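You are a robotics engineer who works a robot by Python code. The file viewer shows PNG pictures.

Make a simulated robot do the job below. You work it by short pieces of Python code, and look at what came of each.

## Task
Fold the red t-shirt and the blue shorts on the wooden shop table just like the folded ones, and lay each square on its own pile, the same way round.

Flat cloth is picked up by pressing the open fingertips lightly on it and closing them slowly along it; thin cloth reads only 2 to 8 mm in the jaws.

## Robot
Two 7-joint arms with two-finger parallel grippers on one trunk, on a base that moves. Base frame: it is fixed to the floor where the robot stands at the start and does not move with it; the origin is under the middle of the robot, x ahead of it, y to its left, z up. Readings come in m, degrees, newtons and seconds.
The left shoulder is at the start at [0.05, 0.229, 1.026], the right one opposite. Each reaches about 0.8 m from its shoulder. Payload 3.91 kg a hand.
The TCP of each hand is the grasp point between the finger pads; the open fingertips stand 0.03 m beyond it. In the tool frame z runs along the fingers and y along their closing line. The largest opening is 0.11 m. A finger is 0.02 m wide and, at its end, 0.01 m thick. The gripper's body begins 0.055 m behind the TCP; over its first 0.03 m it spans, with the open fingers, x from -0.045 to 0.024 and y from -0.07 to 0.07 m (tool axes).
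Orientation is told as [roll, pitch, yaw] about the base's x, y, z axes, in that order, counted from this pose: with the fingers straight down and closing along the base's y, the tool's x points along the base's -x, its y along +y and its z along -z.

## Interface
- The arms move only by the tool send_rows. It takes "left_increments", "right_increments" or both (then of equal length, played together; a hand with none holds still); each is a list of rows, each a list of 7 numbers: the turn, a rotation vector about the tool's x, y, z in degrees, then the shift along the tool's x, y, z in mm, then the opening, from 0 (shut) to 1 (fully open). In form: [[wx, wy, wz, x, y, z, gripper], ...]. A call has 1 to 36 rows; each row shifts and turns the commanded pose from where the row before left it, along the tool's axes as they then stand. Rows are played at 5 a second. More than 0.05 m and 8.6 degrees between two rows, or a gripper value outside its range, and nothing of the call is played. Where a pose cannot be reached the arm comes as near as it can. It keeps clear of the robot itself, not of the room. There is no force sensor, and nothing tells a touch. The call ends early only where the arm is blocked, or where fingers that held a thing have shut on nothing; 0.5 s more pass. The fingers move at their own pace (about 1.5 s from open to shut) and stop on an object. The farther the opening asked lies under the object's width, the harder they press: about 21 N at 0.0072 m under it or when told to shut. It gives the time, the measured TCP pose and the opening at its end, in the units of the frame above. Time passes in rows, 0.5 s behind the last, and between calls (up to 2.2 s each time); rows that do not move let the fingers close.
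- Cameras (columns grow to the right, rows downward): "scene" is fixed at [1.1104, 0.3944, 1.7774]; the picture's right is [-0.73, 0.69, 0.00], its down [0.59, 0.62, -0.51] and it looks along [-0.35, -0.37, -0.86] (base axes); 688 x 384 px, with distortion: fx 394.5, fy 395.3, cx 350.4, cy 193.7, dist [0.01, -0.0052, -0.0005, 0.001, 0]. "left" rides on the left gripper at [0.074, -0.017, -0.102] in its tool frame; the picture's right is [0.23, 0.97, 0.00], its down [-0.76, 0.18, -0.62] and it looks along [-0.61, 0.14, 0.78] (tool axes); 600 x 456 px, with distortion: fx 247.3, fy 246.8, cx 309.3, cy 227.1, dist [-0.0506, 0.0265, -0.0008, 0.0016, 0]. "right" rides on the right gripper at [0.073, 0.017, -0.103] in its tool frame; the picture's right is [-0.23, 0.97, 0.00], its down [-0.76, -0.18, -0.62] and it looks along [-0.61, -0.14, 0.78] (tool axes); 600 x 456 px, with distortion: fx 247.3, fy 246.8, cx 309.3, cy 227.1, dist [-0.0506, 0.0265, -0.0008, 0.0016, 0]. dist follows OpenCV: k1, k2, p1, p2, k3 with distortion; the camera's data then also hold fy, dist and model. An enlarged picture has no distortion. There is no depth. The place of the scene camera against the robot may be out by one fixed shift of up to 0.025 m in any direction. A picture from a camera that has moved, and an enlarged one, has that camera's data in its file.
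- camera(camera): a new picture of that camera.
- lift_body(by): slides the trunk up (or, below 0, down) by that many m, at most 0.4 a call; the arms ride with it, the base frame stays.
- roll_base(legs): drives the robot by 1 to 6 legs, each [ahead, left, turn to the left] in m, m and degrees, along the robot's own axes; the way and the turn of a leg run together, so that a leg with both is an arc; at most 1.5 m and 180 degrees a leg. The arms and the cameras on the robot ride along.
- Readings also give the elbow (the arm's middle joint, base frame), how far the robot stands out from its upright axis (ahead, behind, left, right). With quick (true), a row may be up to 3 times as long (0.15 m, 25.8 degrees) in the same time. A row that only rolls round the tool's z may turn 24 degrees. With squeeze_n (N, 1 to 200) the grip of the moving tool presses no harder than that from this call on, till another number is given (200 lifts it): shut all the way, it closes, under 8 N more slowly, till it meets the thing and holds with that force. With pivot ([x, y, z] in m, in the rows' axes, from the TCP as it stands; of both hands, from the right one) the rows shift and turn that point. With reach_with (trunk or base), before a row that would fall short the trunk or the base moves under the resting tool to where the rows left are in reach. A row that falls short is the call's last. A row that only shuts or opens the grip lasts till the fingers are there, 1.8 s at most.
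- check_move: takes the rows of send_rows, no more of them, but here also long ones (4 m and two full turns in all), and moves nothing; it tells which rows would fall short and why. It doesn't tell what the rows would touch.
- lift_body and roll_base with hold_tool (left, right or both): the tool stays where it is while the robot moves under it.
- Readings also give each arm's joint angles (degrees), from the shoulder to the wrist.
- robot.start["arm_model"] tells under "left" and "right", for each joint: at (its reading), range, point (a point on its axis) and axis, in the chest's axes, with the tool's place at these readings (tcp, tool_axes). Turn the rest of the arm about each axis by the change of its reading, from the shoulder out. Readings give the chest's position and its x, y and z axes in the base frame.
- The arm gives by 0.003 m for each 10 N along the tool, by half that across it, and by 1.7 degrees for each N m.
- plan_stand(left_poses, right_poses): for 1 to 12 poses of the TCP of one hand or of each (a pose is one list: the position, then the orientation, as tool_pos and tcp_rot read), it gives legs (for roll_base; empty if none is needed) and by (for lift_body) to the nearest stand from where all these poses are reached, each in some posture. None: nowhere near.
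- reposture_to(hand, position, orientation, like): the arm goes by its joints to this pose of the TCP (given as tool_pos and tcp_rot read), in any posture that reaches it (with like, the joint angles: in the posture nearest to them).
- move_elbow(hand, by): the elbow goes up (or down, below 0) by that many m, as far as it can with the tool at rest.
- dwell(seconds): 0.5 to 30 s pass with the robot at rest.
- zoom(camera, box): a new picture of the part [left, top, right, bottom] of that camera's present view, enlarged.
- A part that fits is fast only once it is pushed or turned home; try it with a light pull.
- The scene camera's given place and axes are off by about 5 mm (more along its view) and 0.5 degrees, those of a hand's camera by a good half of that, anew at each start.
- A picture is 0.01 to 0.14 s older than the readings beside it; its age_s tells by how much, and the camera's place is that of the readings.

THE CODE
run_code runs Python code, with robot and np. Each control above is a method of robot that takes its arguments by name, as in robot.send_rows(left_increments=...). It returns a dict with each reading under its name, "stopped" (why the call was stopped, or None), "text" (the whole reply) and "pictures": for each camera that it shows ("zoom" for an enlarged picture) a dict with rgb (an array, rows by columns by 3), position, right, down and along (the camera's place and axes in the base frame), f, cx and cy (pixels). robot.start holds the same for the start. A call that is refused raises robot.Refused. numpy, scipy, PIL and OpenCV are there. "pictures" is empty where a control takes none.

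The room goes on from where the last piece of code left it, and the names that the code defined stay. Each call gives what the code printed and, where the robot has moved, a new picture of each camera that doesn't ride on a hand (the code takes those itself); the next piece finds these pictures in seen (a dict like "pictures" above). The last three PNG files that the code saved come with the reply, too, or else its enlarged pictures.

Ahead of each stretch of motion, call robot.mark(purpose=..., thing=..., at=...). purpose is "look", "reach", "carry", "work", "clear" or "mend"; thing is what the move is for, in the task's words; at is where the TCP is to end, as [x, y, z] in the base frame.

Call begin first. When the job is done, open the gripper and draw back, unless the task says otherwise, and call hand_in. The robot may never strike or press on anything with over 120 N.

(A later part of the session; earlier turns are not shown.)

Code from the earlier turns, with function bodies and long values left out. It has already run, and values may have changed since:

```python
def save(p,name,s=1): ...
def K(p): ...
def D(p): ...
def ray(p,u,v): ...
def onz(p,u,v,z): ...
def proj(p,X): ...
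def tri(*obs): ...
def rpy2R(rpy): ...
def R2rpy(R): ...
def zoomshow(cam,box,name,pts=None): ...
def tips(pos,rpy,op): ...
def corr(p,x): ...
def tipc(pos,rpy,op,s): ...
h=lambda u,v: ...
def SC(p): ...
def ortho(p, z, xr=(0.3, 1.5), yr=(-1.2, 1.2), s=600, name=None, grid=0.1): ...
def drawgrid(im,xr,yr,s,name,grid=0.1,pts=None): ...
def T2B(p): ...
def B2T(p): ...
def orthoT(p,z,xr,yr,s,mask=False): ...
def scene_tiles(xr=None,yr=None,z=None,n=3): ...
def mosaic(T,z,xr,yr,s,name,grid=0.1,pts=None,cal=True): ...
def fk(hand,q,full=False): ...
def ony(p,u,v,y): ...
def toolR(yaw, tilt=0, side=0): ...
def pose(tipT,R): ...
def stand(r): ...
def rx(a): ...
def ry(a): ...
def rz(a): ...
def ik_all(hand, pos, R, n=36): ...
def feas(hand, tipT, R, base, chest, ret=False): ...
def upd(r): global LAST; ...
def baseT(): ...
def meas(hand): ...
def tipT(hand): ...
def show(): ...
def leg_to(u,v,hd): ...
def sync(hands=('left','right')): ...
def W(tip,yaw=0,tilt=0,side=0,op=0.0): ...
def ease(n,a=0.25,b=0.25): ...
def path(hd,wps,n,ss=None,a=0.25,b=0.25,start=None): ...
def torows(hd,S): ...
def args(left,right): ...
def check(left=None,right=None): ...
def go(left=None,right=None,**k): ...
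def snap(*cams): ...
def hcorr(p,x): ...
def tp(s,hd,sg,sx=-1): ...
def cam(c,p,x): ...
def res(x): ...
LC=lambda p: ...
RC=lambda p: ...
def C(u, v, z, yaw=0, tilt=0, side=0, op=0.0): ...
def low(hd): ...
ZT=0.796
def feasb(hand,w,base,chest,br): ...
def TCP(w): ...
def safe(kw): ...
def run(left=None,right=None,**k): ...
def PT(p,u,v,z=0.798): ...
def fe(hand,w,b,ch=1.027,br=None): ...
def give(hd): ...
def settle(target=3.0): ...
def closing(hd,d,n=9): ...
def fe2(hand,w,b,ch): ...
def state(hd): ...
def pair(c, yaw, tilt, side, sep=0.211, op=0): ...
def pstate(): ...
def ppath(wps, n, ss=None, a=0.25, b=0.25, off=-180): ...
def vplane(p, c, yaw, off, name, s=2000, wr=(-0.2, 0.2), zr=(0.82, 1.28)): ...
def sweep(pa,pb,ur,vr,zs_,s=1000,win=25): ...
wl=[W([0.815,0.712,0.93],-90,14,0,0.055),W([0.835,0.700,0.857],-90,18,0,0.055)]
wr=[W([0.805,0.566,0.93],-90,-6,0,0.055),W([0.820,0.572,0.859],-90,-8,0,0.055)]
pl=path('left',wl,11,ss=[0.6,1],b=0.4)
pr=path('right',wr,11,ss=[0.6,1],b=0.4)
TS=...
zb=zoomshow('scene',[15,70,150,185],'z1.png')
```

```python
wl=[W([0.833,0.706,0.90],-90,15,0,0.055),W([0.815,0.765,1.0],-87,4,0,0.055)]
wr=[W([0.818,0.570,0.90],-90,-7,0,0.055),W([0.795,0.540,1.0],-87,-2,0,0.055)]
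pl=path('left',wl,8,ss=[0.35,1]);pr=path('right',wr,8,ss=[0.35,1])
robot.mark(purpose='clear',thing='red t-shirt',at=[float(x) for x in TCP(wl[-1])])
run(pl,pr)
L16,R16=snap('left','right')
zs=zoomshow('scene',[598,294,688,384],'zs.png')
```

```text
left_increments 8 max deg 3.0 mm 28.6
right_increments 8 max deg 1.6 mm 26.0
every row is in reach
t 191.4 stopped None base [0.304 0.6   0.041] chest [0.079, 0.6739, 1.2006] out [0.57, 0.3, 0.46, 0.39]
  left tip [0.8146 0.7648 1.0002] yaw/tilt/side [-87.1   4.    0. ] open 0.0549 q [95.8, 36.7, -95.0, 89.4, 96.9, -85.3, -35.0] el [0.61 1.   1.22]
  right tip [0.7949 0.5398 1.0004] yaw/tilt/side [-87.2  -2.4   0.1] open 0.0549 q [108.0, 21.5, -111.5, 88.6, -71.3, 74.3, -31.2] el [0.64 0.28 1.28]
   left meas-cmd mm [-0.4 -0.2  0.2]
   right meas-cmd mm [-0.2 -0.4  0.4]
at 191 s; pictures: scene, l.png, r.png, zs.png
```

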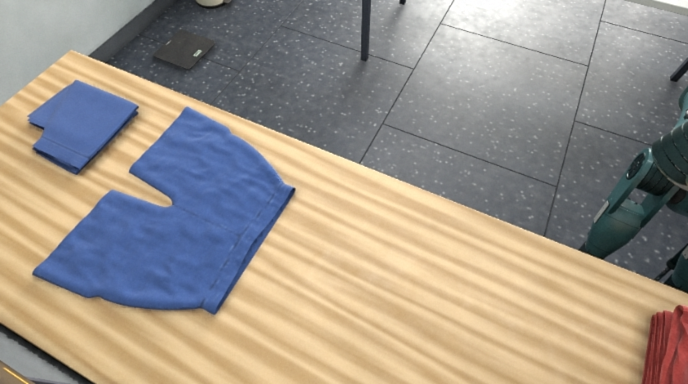

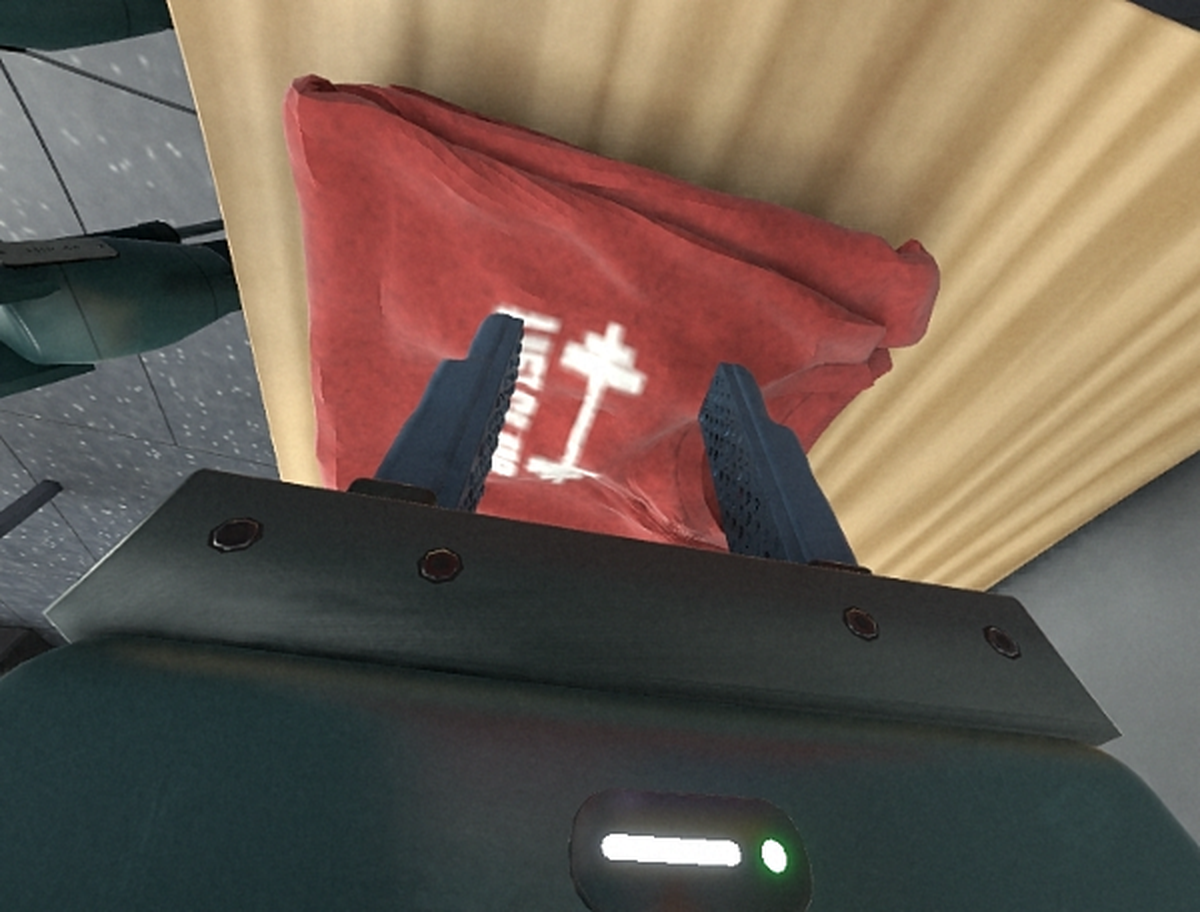

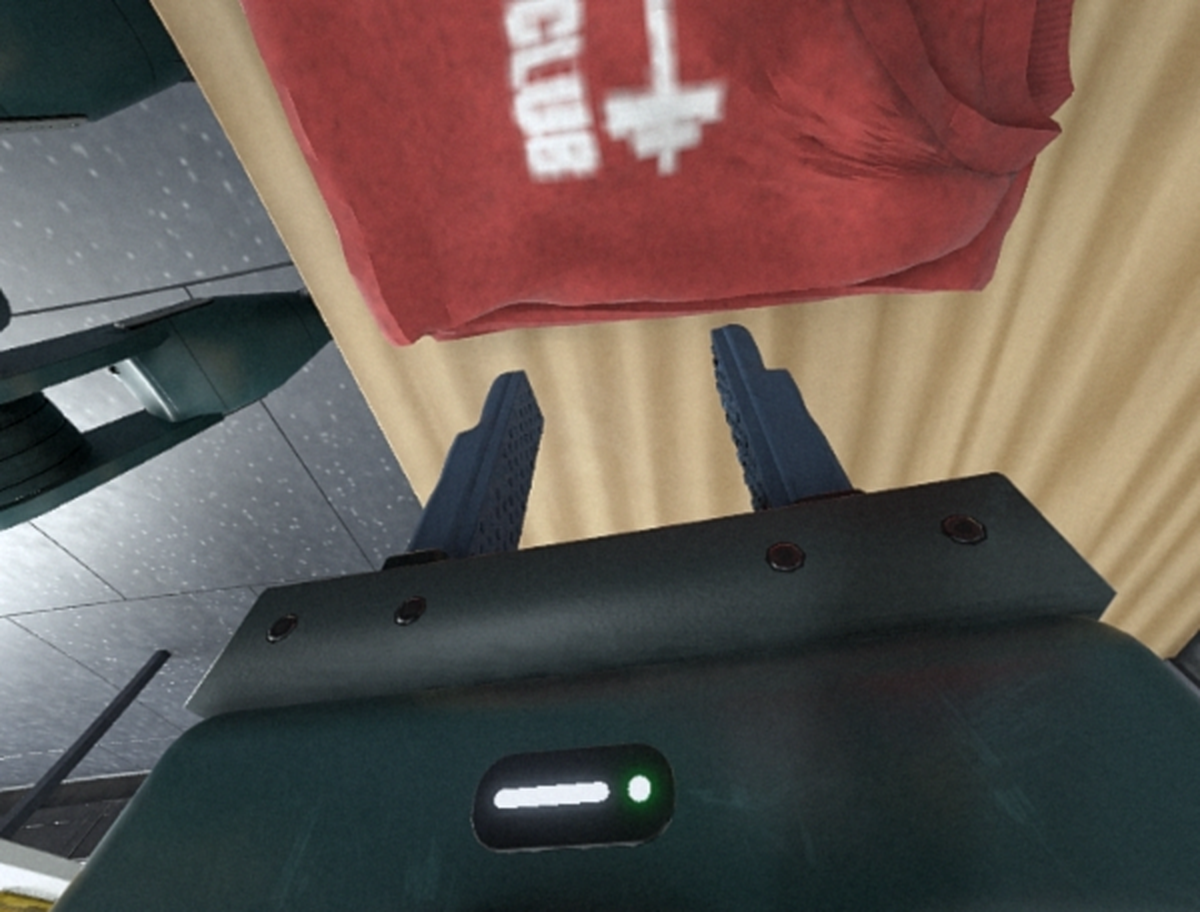

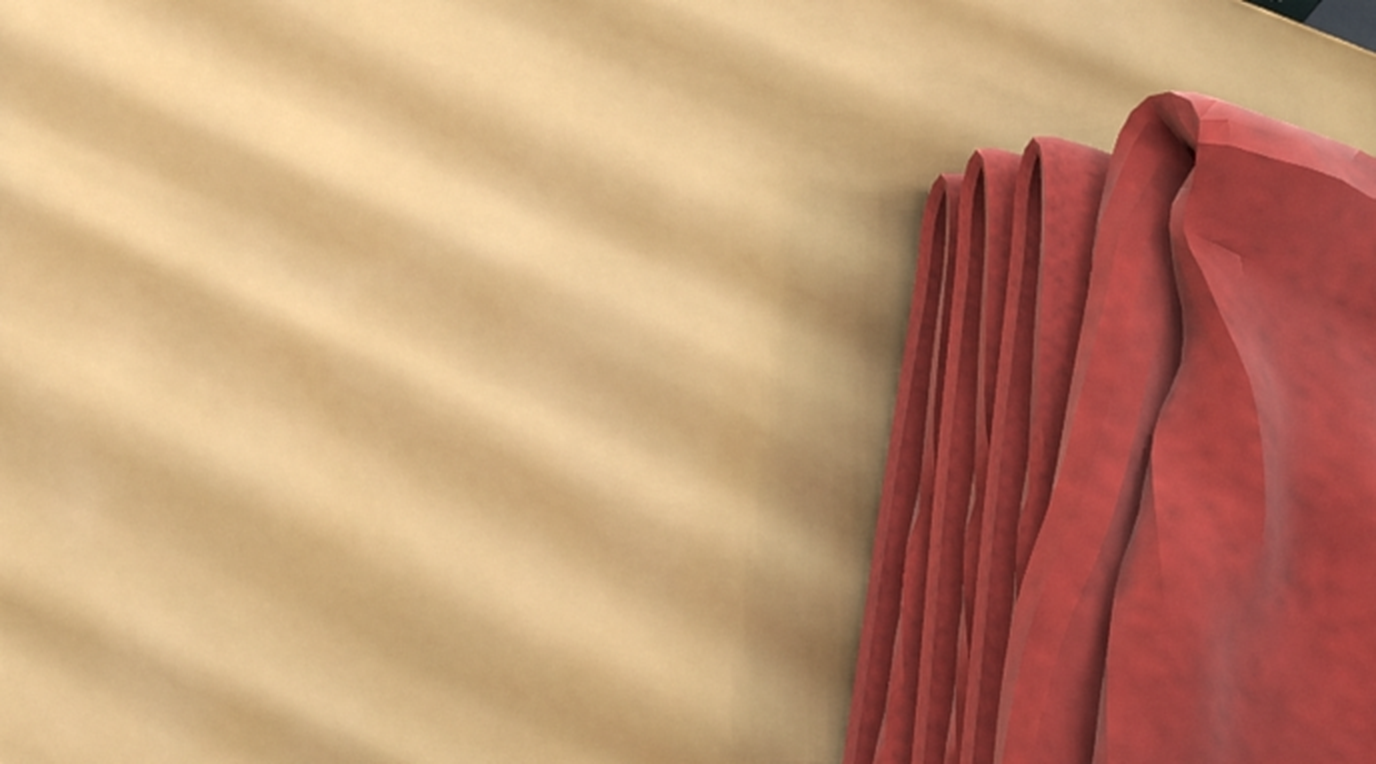

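```python
for n,a,b_ in [('bar end',(556,484),(667,174)),('weight',(527,464),(605,110)),('B top',(513,476),(599,175))]:
    X,e=tri((LC(L16),*h(*a)),(RC(R16),*h(*b_)));print(n,np.round(B2T(X),4),np.round(e,4))
mosaic([RC(R16),LC(L16)],0.868,(0.6,1.1),(0.44,0.86),1800,'o1.png',0.02,cal=False)
cc=0.69
for b1,b2 in [((0.22,-0.64,-10),(0.38,-0.69,0)),((0.24,-0.64,-10),(0.40,-0.69,0)),((0.20,-0.64,-10),(0.36,-0.69,0))]:
  for ch in (1.2,1.1):
    print(b1,b2,ch)
    for n,l,r,b in [('pinch',W([0.748,-0.462,0.797],-90),W([0.627,-0.892,0.80],-90),b1),
                ('drag',W([0.60,-0.462,0.93],-100),W([0.54,-0.892,1.04],-100),b1),
                ('drag+',W([0.56,-0.462,0.93],-100),W([0.50,-0.892,1.04],-100),b1),
                ('top',W([cc,-0.462,0.94],-90),W([cc+0.02,-0.892,1.05],-90),b2),
                ('lay',W([cc+0.15,-0.462,0.805],-90,0,-15),W([cc+0.27,-0.892,0.805],-90,0,-10),b2),
                ('stroke',W([cc+0.24,-0.462,0.805],-90,0,0),W([cc+0.36,-0.892,0.805],-90,0,15),b2),
                ('grasp2',W([cc+0.03,-0.715,0.80],0),W([cc+0.28,-0.715,0.80],0),b2)]:
        print('   ',n,fe2('left',l,b,ch),fe2('right',r,b,ch))
```

```text
bar end [0.8206 0.5756 0.8713] [0.0019 0.0019]
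weight [0.797  0.6057 0.8871] [0.002 0.002]
B top [0.7892 0.5814 0.8774] [0.002 0.002]
(0.22, -0.64, -10) (0.38, -0.69, 0) 1.2
    pinch (43, [68, 46, -92, 85, 76, -72, -39]) (44, [74, 40, -102, 96, -105, 70, -39])
    drag (14, [61, 64, -68, 129, 77, -94, -27]) (18, [97, 54, -86, 125, -81, 96, -19])
    drag+ (6, [39, 61, -46, 137, 73, -104, -25]) (10, [82, 57, -68, 134, -82, 104, -13])
    top (7, [44, 59, -48, 137, 75, -106, -23]) (13, [101, 58, -86, 131, -77, 96, -16])
    lay (36, [76, 37, -103, 77, 94, -79, -50]) (31, [72, 14, -89, 33, -94, 83, -70])
    stroke (45, [77, 32, -102, 67, 87, -69, -53]) (34, [65, 14, -68, 36, -122, 66, -68])
    grasp2 (33, [71, 10, -104, 99, 68, -77, 94]) (15, [71, -8, -89, 24, -101, 75, -147])
(0.22, -0.64, -10) (0.38, -0.69, 0) 1.1
    pinch (39, [92, 49, -108, 93, 90, -74, -36]) (37, [87, 43, -101, 104, -95, 78, -38])
    drag (14, [101, 65, -92, 129, 99, -94, -26]) (26, [139, 48, -115, 118, -57, 88, -28])
    drag+ (6, [79, 66, -66, 137, 97, -103, -19]) (18, [131, 55, -102, 126, -58, 95, -21])
    top (8, [82, 64, -67, 136, 99, -104, -18]) (21, [145, 51, -118, 122, -54, 89, -28])
    lay (30, [97, 39, -116, 86, 108, -80, -49]) (30, [90, 19, -110, 48, -72, 84, -64])
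    stroke (37, [89, 36, -102, 76, 92, -77, -51]) (44, [81, 22, -88, 50, -103, 70, -60])
    grasp2 (33, [84, 12, -99, 107, 81, -82, 97]) (23, [81, 0, -88, 43, -98, 85, -138])
(0.24, -0.64, -10) (0.4, -0.69, 0) 1.2
    pinch (42, [67, 49, -91, 90, 74, -72, -36]) (42, [74, 42, -102, 101, -107, 70, -37])
    drag (10, [42, 60, -48, 133, 73, -104, -27]) (14, [98, 57, -86, 129, -80, 95, -16])
    drag+ (2, [37, 61, -45, 141, 72, -105, -22]) (6, [82, 59, -67, 138, -80, 104, -11])
    top (3, [40, 60, -46, 141, 74, -106, -21]) (9, [84, 58, -67, 135, -79, 105, -12])
    lay (37, [76, 40, -103, 83, 92, -78, -47]) (37, [79, 19, -110, 46, -76, 75, -64])
    stroke (44, [77, 36, -102, 74, 85, -68, -49]) (43, [71, 21, -89, 48, -108, 61, -59])
    grasp2 (33, [70, 11, -104, 103, 67, -78, 97]) (22, [71, -1, -90, 40, -103, 76, -138])
(0.24, -0.64, -10) (0.4, -0.69, 0) 1.1
    pinch (38, [92, 51, -108, 98, 89, -74, -33]) (34, [88, 46, -102, 109, -96, 78, -36])
    drag (10, [80, 65, -67, 133, 96, -103, -22]) (22, [142, 50, -117, 122, -56, 88, -27])
    drag+ (2, [61, 61, -45, 141, 96, -112, -14]) (14, [134, 57, -103, 129, -56, 94, -19])
    top (4, [81, 65, -65, 140, 101, -104, -15]) (17, [134, 56, -103, 126, -56, 96, -21])
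    lay (29, [98, 41, -117, 91, 107, -79, -46]) (32, [91, 24, -110, 57, -73, 83, -59])
    stroke (38, [89, 40, -103, 82, 91, -77, -47]) (47, [86, 26, -100, 59, -96, 66, -54])
    grasp2 (32, [84, 11, -99, 111, 80, -82, 101]) (27, [81, 5, -89, 53, -98, 85, -132])
(0.2, -0.64, -10) (0.36, -0.69, 0) 1.2
    pinch (43, [69, 44, -92, 79, 78, -72, -42]) (44, [74, 37, -101, 91, -104, 70, -42])
    drag (19, [63, 62, -69, 125, 78, -94, -30]) (23, [111, 51, -102, 121, -77, 87, -22])
    drag+ (10, [42, 60, -48, 133, 73, -104, -27]) (14, [98, 57, -86, 129, -80, 95, -16])
    top (11, [62, 62, -68, 132, 79, -96, -23]) (17, [100, 57, -87, 127, -78, 96, -19])
    lay (35, [76, 34, -102, 71, 95, -80, -54]) None
    stroke (45, [77, 29, -101, 60, 89, -69, -58]) None
    grasp2 (33, [72, 10, -103, 96, 70, -76, 90]) None
(0.2, -0.64, -10) (0.36, -0.69, 0) 1.1
    pinch (39, [91, 47, -107, 88, 92, -74, -40]) (36, [87, 41, -100, 99, -94, 78, -41])
    drag (19, [101, 64, -92, 125, 98, -93, -29]) (26, [136, 46, -114, 114, -58, 89, -30])
    drag+ (10, [80, 65, -67, 133, 96, -103, -22]) (22, [142, 50, -117, 122, -56, 88, -27])
    top (12, [102, 64, -90, 132, 101, -95, -22]) (25, [143, 50, -117, 119, -55, 89, -30])
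    lay (31, [96, 36, -115, 80, 109, -81, -52]) (28, [88, 14, -109, 35, -72, 87, -71])
    stroke (37, [88, 33, -102, 69, 93, -78, -54]) (36, [72, 13, -57, 38, -128, 78, -71])
    grasp2 (33, [84, 12, -99, 104, 82, -82, 93]) (17, [81, -6, -87, 28, -98, 84, -146])
at 191 s; pictures: o1.png
```

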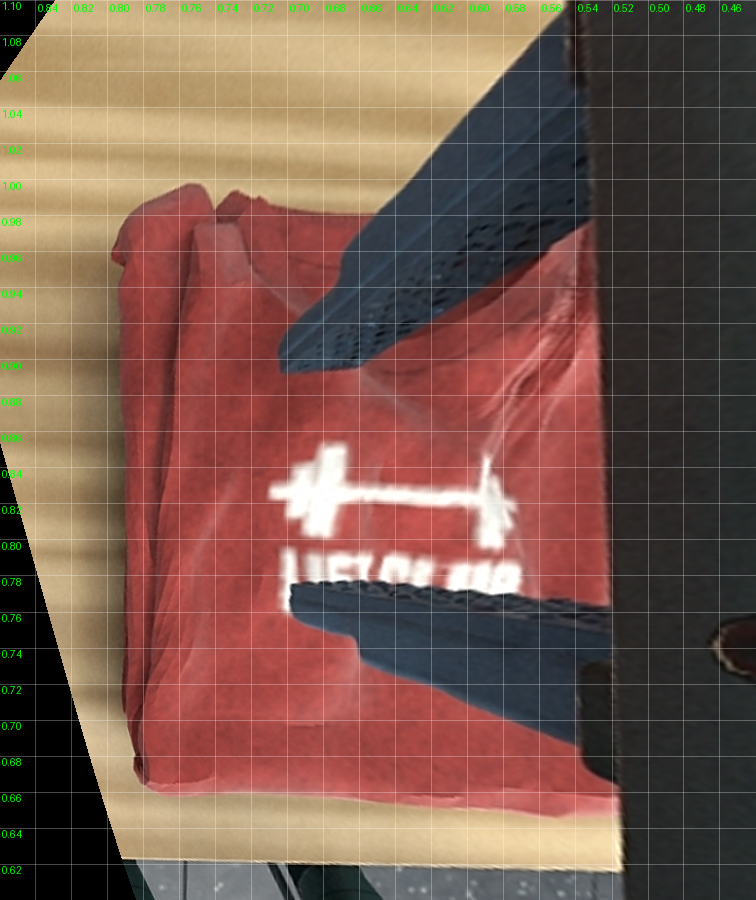

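```python
l=W([0.746,-0.464,0.845],-90,0,0,0.058);r=W([0.627,-0.890,0.848],-93,0,0,0.058)
robot.mark(purpose='reach',thing='blue shorts',at=[float(x) for x in TCP(l)])
upd(robot.roll_base(legs=[leg_to(0.212,-0.64,-10)]));sync();show()
sl,sr=state('left'),state('right')
ml=(sl+l)/2;ml[2]=0.935;mr=(sr+r)/2;mr[2]=0.935
run(path('left',[ml,l],10),path('right',[mr,r],10))
L17,R17=snap('left','right')
```

```text
t 202.2 stopped None base [ 0.226 -0.626 -9.159] chest [0.4249, -0.5108, 1.2006] out [0.57, 0.3, 0.46, 0.39]
  left tip [ 0.7504 -0.5535  0.9998] yaw/tilt/side [-96.7   4.    0. ] open 0.0549 q [95.8, 36.7, -95.0, 89.4, 96.9, -85.3, -35.0] el [ 0.59 -0.28  1.23]
  right tip [ 0.6937 -0.7715  0.9998] yaw/tilt/side [-96.7  -2.    0.3] open 0.0549 q [108.1, 21.3, -111.6, 88.7, -71.5, 74.3, -30.8] el [ 0.5  -1.    1.29]
left_increments 10 max deg 0.9 mm 25.0
right_increments 10 max deg 0.5 mm 27.3
every row is in reach
t 204.7 stopped None base [ 0.226 -0.626 -9.159] chest [0.4248, -0.5103, 1.2011] out [0.55, 0.3, 0.5, 0.48]
  left tip [ 0.7467 -0.4633  0.8447] yaw/tilt/side [-90.1  -0.   -0.2] open 0.058 q [82.6, 44.9, -104.2, 89.3, 84.9, -70.8, -34.8] el [ 0.57 -0.24  1.17]
  right tip [ 0.6274 -0.8893  0.8481] yaw/tilt/side [-93.1  -0.2   0. ] open 0.058 q [97.3, 39.0, -125.0, 101.8, -90.3, 59.1, -35.2] el [ 0.45 -1.08  1.22]
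   left meas-cmd mm [ 0.8  0.7 -0.3]
   right meas-cmd mm [0.4 0.6 0.1]
at 205 s; pictures: scene, l.png, r.png
```

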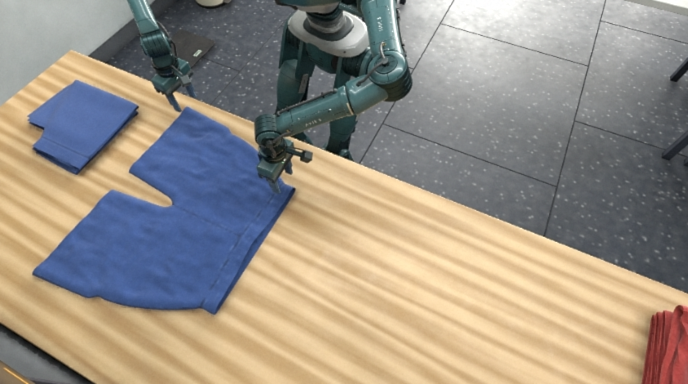

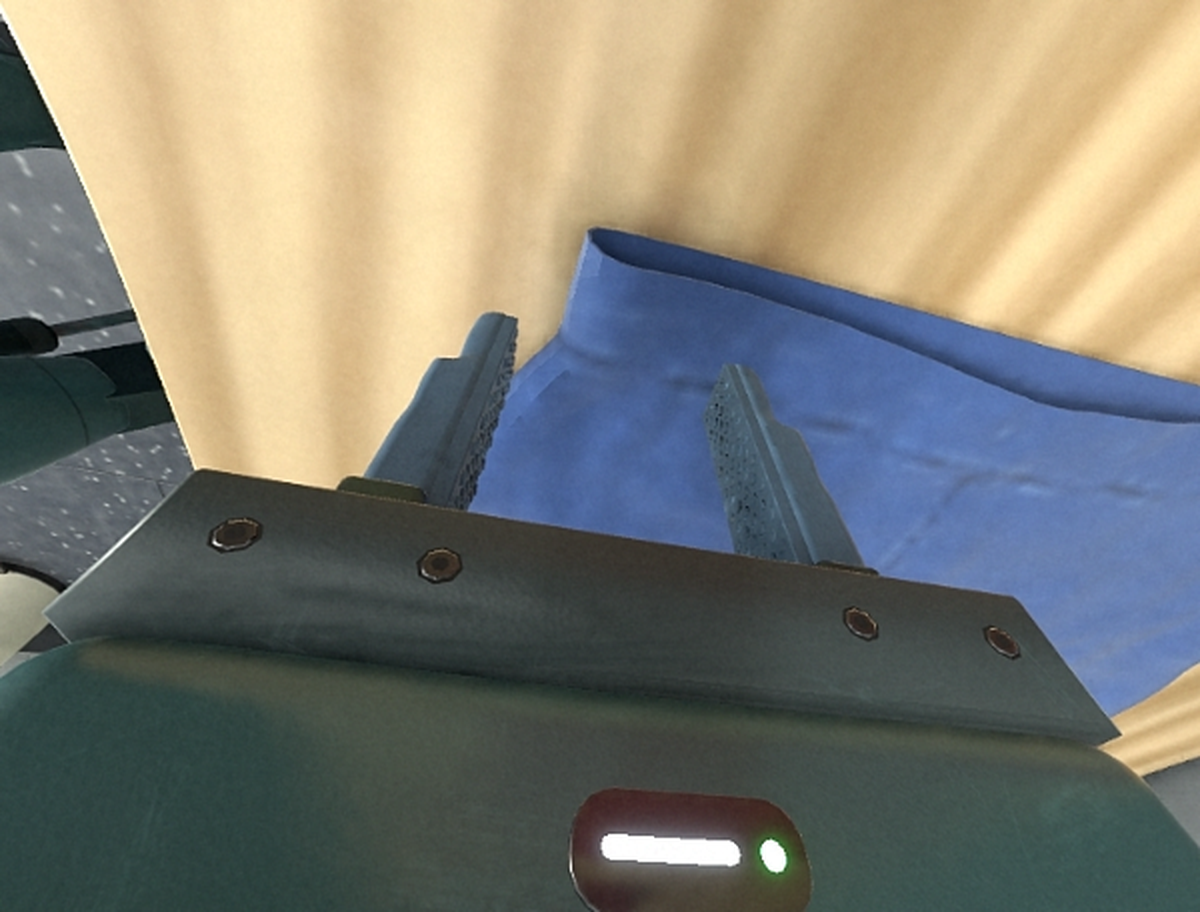

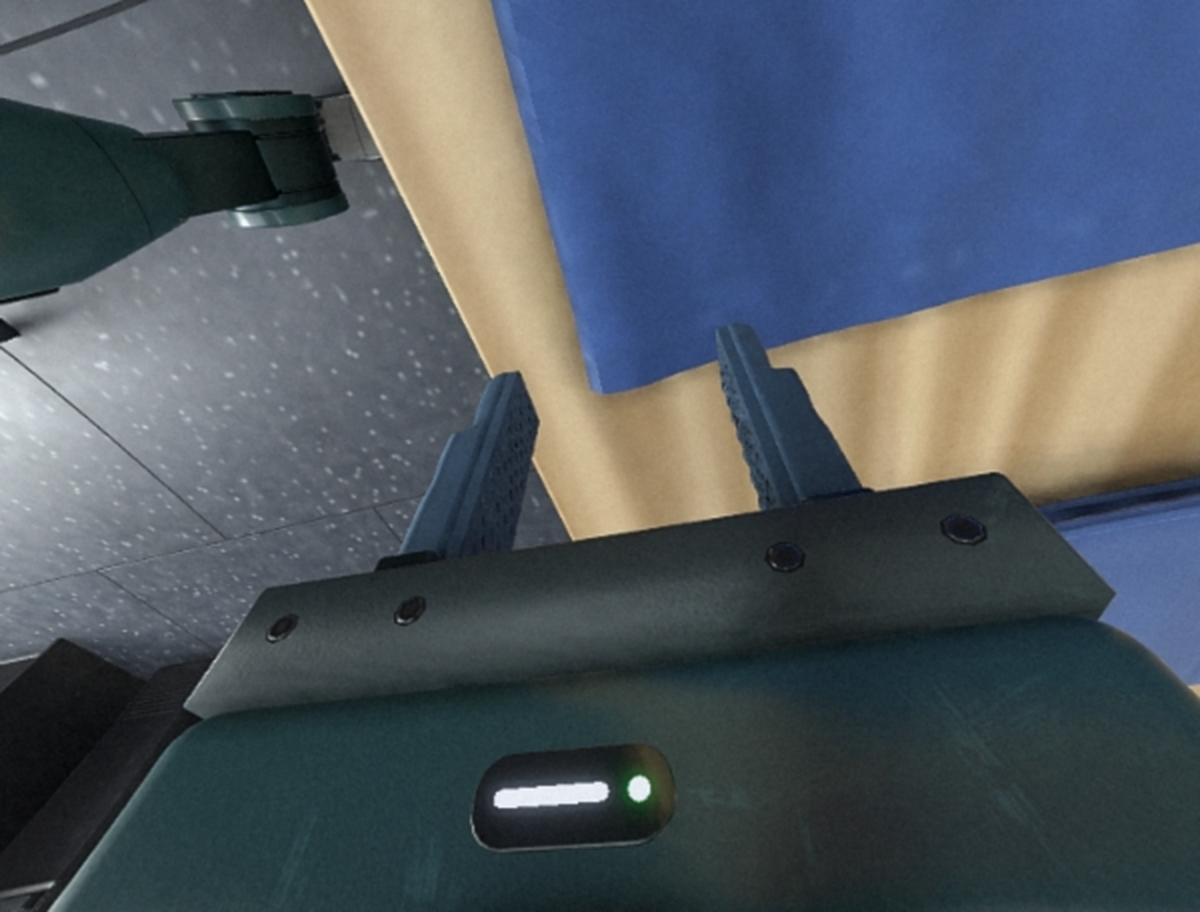

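```python
z=0.802
print('waist corner',PT(LC(L17),589,231,z),'band end',PT(LC(L17),560,335,z),'side',PT(LC(L17),515,375,z),'waist far',PT(LC(L17),1190,382,0.798))
print('hem corner',PT(RC(R17),597,391,z),'side',PT(RC(R17),545,215,z),PT(RC(R17),493,3,z),'hem',PT(RC(R17),850,325,z),PT(RC(R17),1195,245,z))
print('table edge',PT(RC(R17),305,0,ZT),PT(RC(R17),575,535,ZT),PT(LC(L17),0,15,ZT),PT(LC(L17),192,465,ZT))
zs=zoomshow('scene',[120,30,330,230],'zs.png',pts=np.array([T2B(tipT('left')),T2B(tipT('right'))]))
```

```text
waist corner [ 0.7309 -0.4392  0.802 ] band end [ 0.7273 -0.4777  0.802 ] side [ 0.7126 -0.4984  0.802 ] waist far [ 0.9819 -0.4421  0.798 ]
hem corner [ 0.6087 -0.9185  0.802 ] side [ 0.6126 -0.8483  0.802 ] [ 0.6183 -0.7943  0.802 ] hem [ 0.7108 -0.9169  0.802 ] [ 0.8249 -0.9194  0.802 ]
table edge [ 0.567  -0.7786  0.796 ] [ 0.5682 -1.0056  0.796 ] [ 0.569  -0.4246  0.796 ] [ 0.5644 -0.5853  0.796 ]
at 205 s; pictures: zs.png
```

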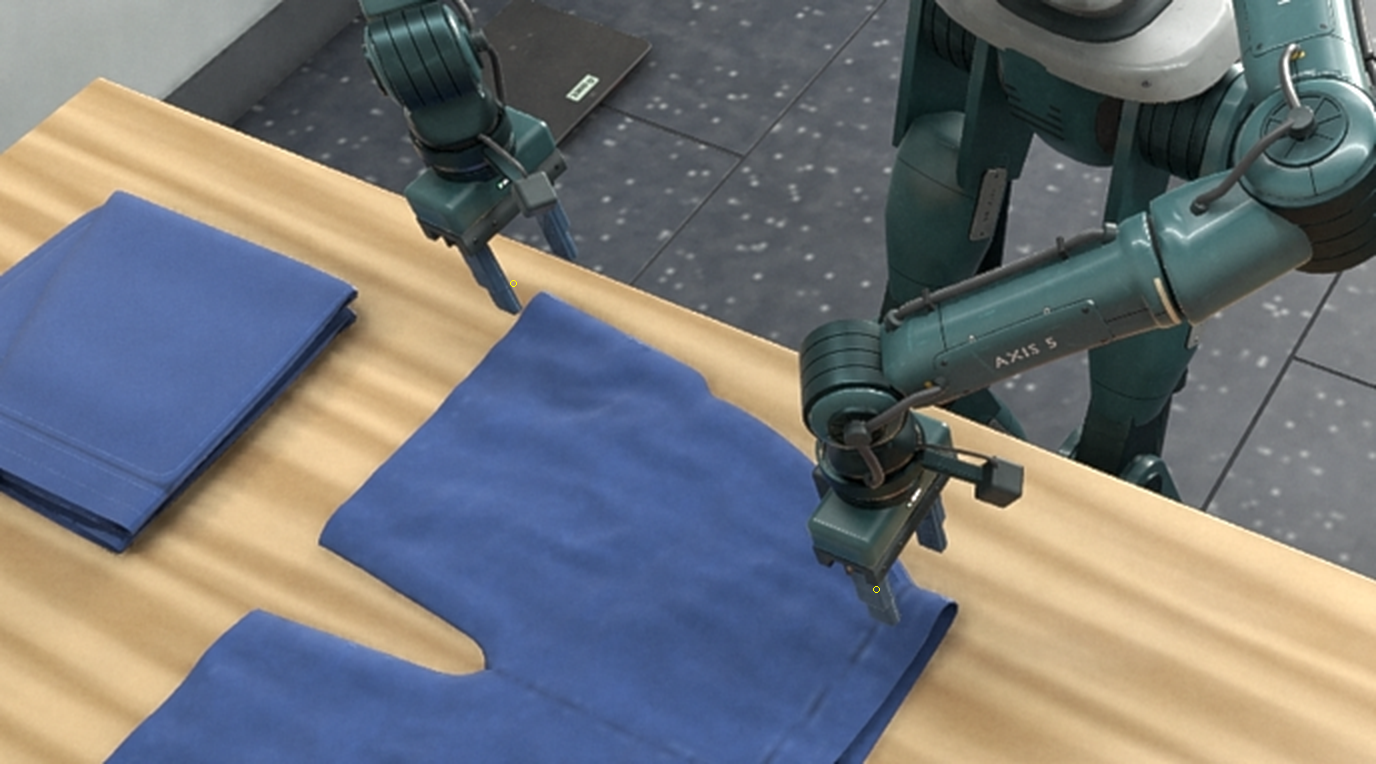

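```python
l=W([0.748,-0.461,0.7925],-90,0,1.5,0.058);r=W([0.629,-0.888,0.796],-92,0,1.5,0.058)
robot.mark(purpose='reach',thing='blue shorts',at=[float(x) for x in TCP(l)])
run(path('left',[l],5,b=0.6),path('right',[r],5,b=0.6));print(give('left'),give('right'))
L18,R18=snap('left','right')
```

```text
left_increments 5 max deg 0.4 mm 15.2
right_increments 5 max deg 0.5 mm 15.0
every row is in reach
t 206.2 stopped None base [ 0.226 -0.626 -9.159] chest [0.4237, -0.5107, 1.2025] out [0.55, 0.3, 0.5, 0.48]
  left tip [ 0.7486 -0.4609  0.7968] yaw/tilt/side [-90.2   0.1   2.2] open 0.0577 q [76.9, 43.4, -105.2, 86.0, 79.6, -64.1, -34.3] el [ 0.57 -0.25  1.14]
  right tip [ 0.6295 -0.8868  0.7992] yaw/tilt/side [-92.3   0.1   1.6] open 0.0577 q [88.7, 37.4, -123.2, 97.8, -98.0, 55.7, -33.6] el [ 0.46 -1.07  1.19]
   left meas-cmd mm [0.3 0.2 4.3]
   right meas-cmd mm [0.4 1.3 3.2]
4.310280250733323 3.210280250733333
at 206 s; pictures: scene, l.png, r.png
```

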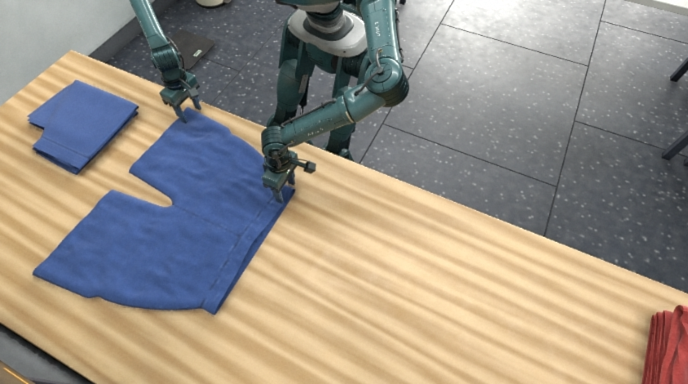

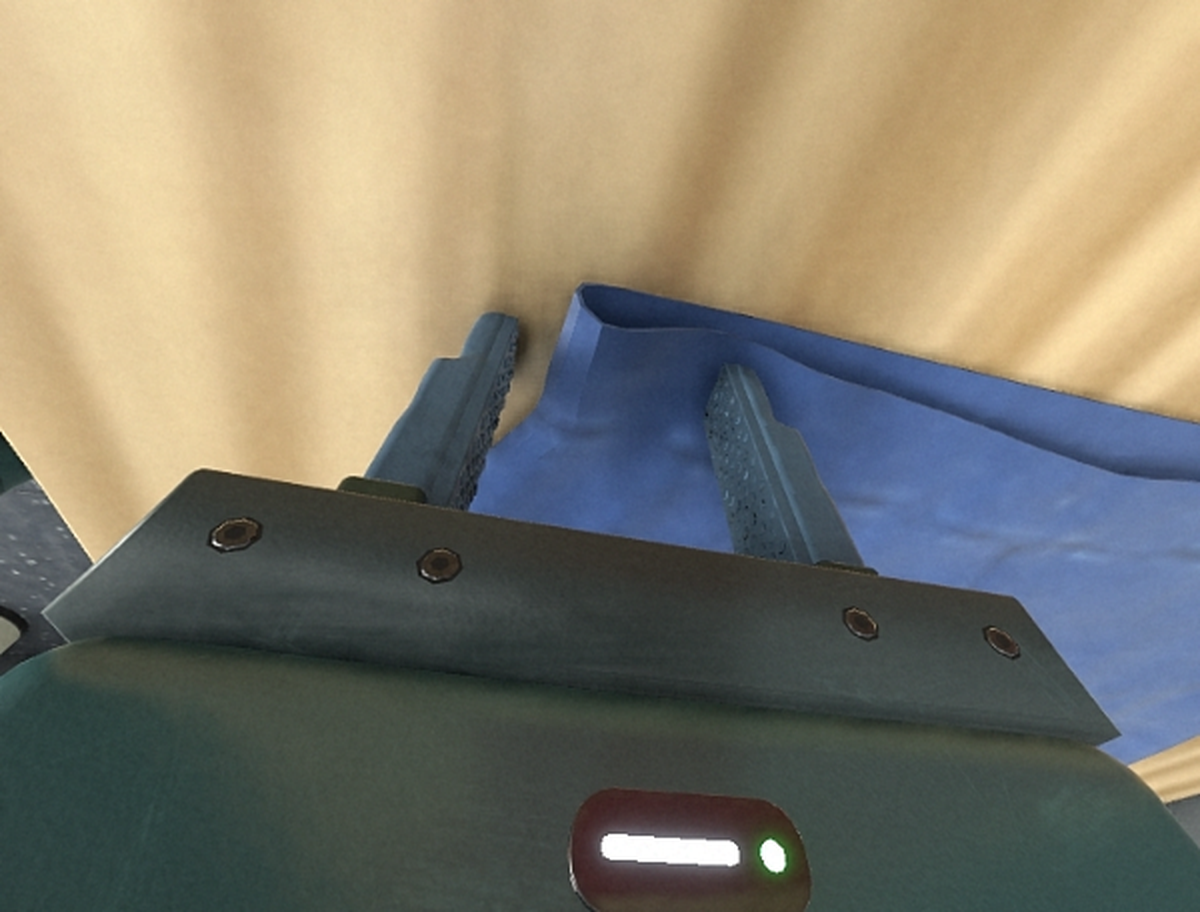

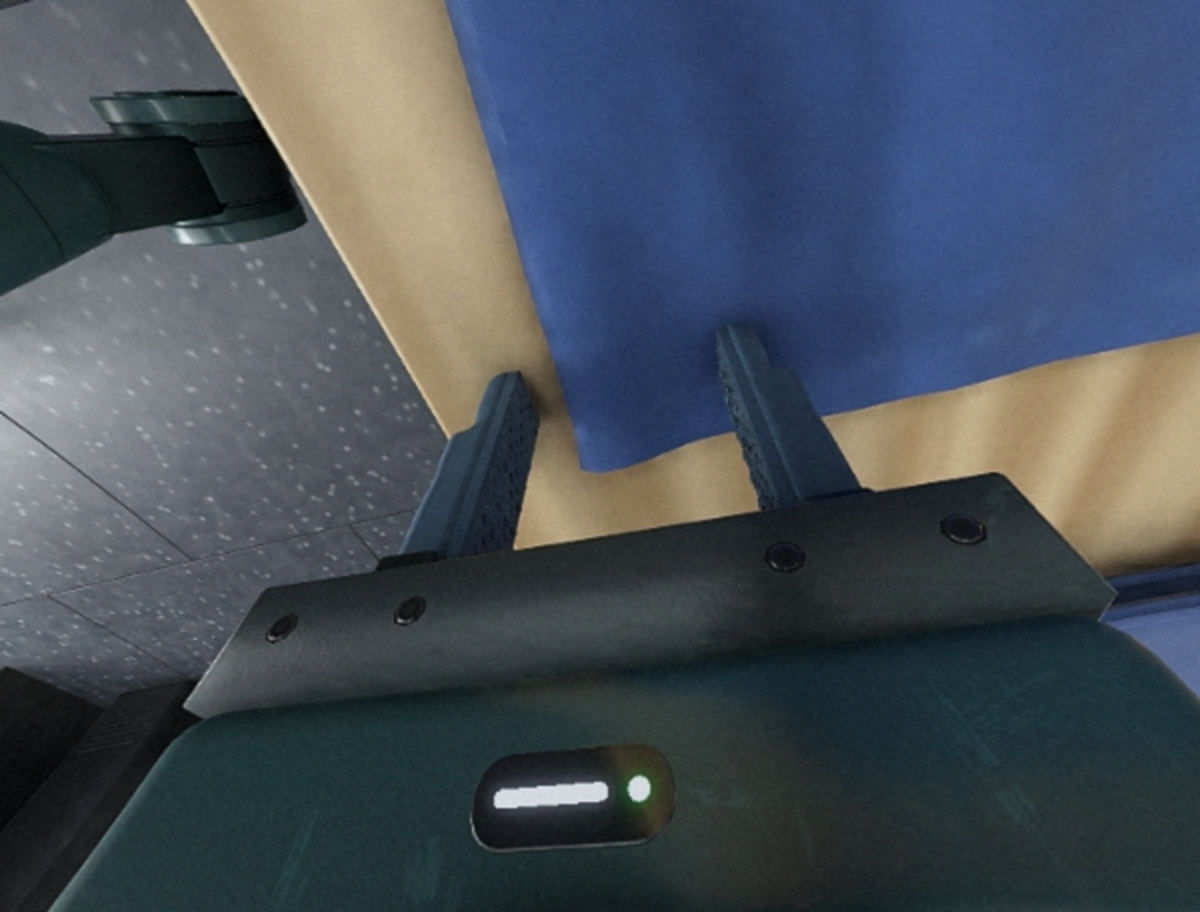

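```python
run(closing('left',np.array([0.014,0,0.001]),9),closing('right',np.array([0.014,0,0.0]),9));print(give('left'),give('right'))
L19,R19=snap('left','right')
```

```text
left_increments 10 max deg 0.0 mm 1.6
right_increments 10 max deg 0.0 mm 1.6
every row is in reach
t 208.2 stopped None base [ 0.226 -0.626 -9.159] chest [0.4234, -0.5108, 1.2022] out [0.56, 0.3, 0.49, 0.47]
  left tip [ 0.7614 -0.4618  0.7977] yaw/tilt/side [-89.9   0.1   1.9] open 0.0086 q [76.7, 41.8, -104.3, 82.2, 81.1, -64.7, -36.6] el [ 0.57 -0.26  1.14]
  right tip [ 0.6429 -0.8865  0.7999] yaw/tilt/side [-91.8   0.1   1.5] open 0.0122 q [88.3, 36.0, -122.2, 94.5, -96.0, 56.2, -36.5] el [ 0.46 -1.07  1.18]
   left meas-cmd mm [-0.9 -0.7  4.2]
   right meas-cmd mm [-0.1  1.6  3.9]
4.210280250733334 3.9102802507332557
at 208 s; pictures: scene, l.png, r.png
```

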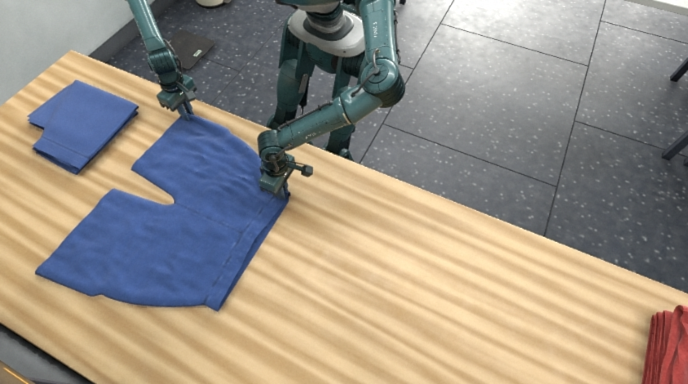

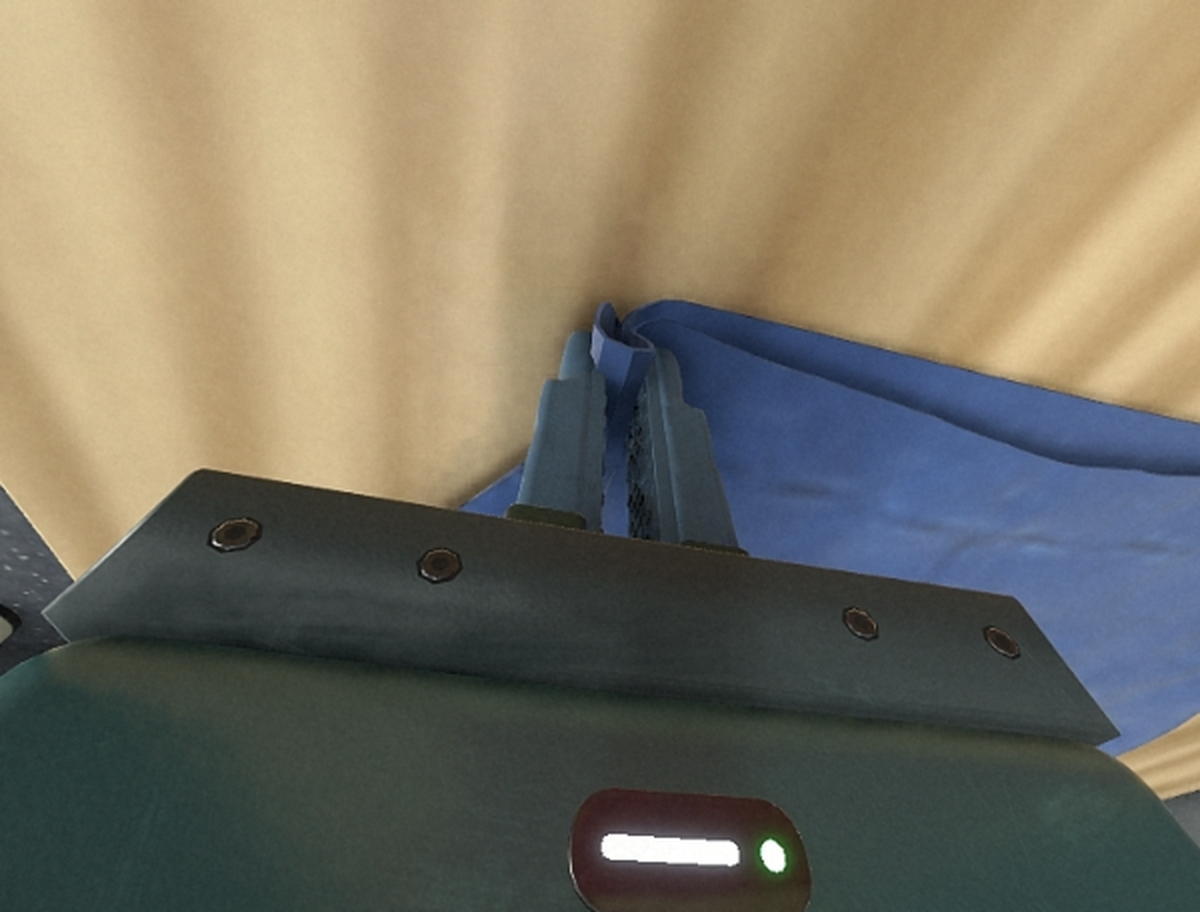

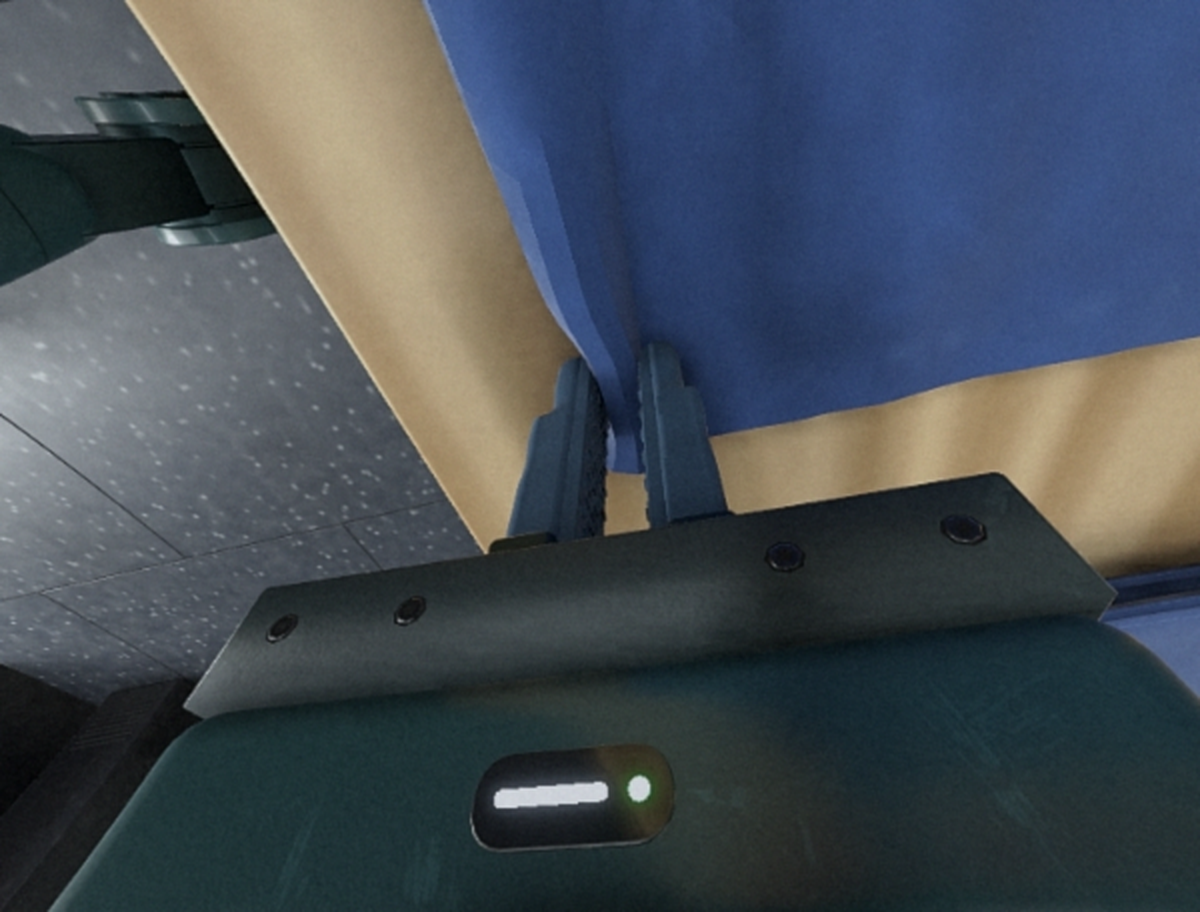

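```python
wl=[W([0.735,-0.462,0.83],-91,0,2,0),W([0.675,-0.462,0.885],-93,0,3,0),W([0.605,-0.462,0.93],-95,0,3,0)]
wr=[W([0.622,-0.887,0.845],-93,0,2,0),W([0.582,-0.886,0.935],-94,0,3,0),W([0.542,-0.884,1.02],-96,0,3,0)]
pl=path('left',wl,17,ss=[0.27,0.63,1]);pr=path('right',wr,17,ss=[0.27,0.63,1])
print(np.round(np.linalg.norm(pl[:,:3]-pr[:,:3],axis=1),3),np.linalg.norm(state('left')[:3]-state('right')[:3]))
robot.mark(purpose='work',thing='blue shorts',at=[float(x) for x in TCP(wl[-1])])
run(pl,pr)
L20,R20=snap('left','right')
zs=zoomshow('scene',[70,20,370,300],'zs.png')
```

```text
[0.443 0.443 0.442 0.441 0.44  0.44  0.439 0.438 0.438 0.437 0.437 0.436
 0.436 0.436 0.436 0.436 0.436] 0.44327897536427313
left_increments 17 max deg 0.5 mm 17.2
right_increments 17 max deg 0.4 mm 20.8
every row is in reach
t 212.1 stopped None base [ 0.226 -0.626 -9.159] chest [0.425, -0.5103, 1.2013] out [0.41, 0.3, 0.55, 0.54]
  left tip [ 0.6059 -0.4619  0.9308] yaw/tilt/side [-94.9   0.1   3.1] open 0.0086 q [90.0, 61.7, -101.2, 130.1, 79.8, -80.5, -16.1] el [ 0.51 -0.17  1.2 ]
  right tip [ 0.5423 -0.883   1.0205] yaw/tilt/side [-96.   -0.    2.7] open 0.0109 q [118.3, 55.2, -113.5, 128.7, -79.9, 79.4, -23.8] el [ 0.37 -1.13  1.29]
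   left meas-cmd mm [0.9 0.1 0.8]
   right meas-cmd mm [0.4 1.  0.5]
at 213 s; pictures: scene, l.png, r.png, zs.png
```

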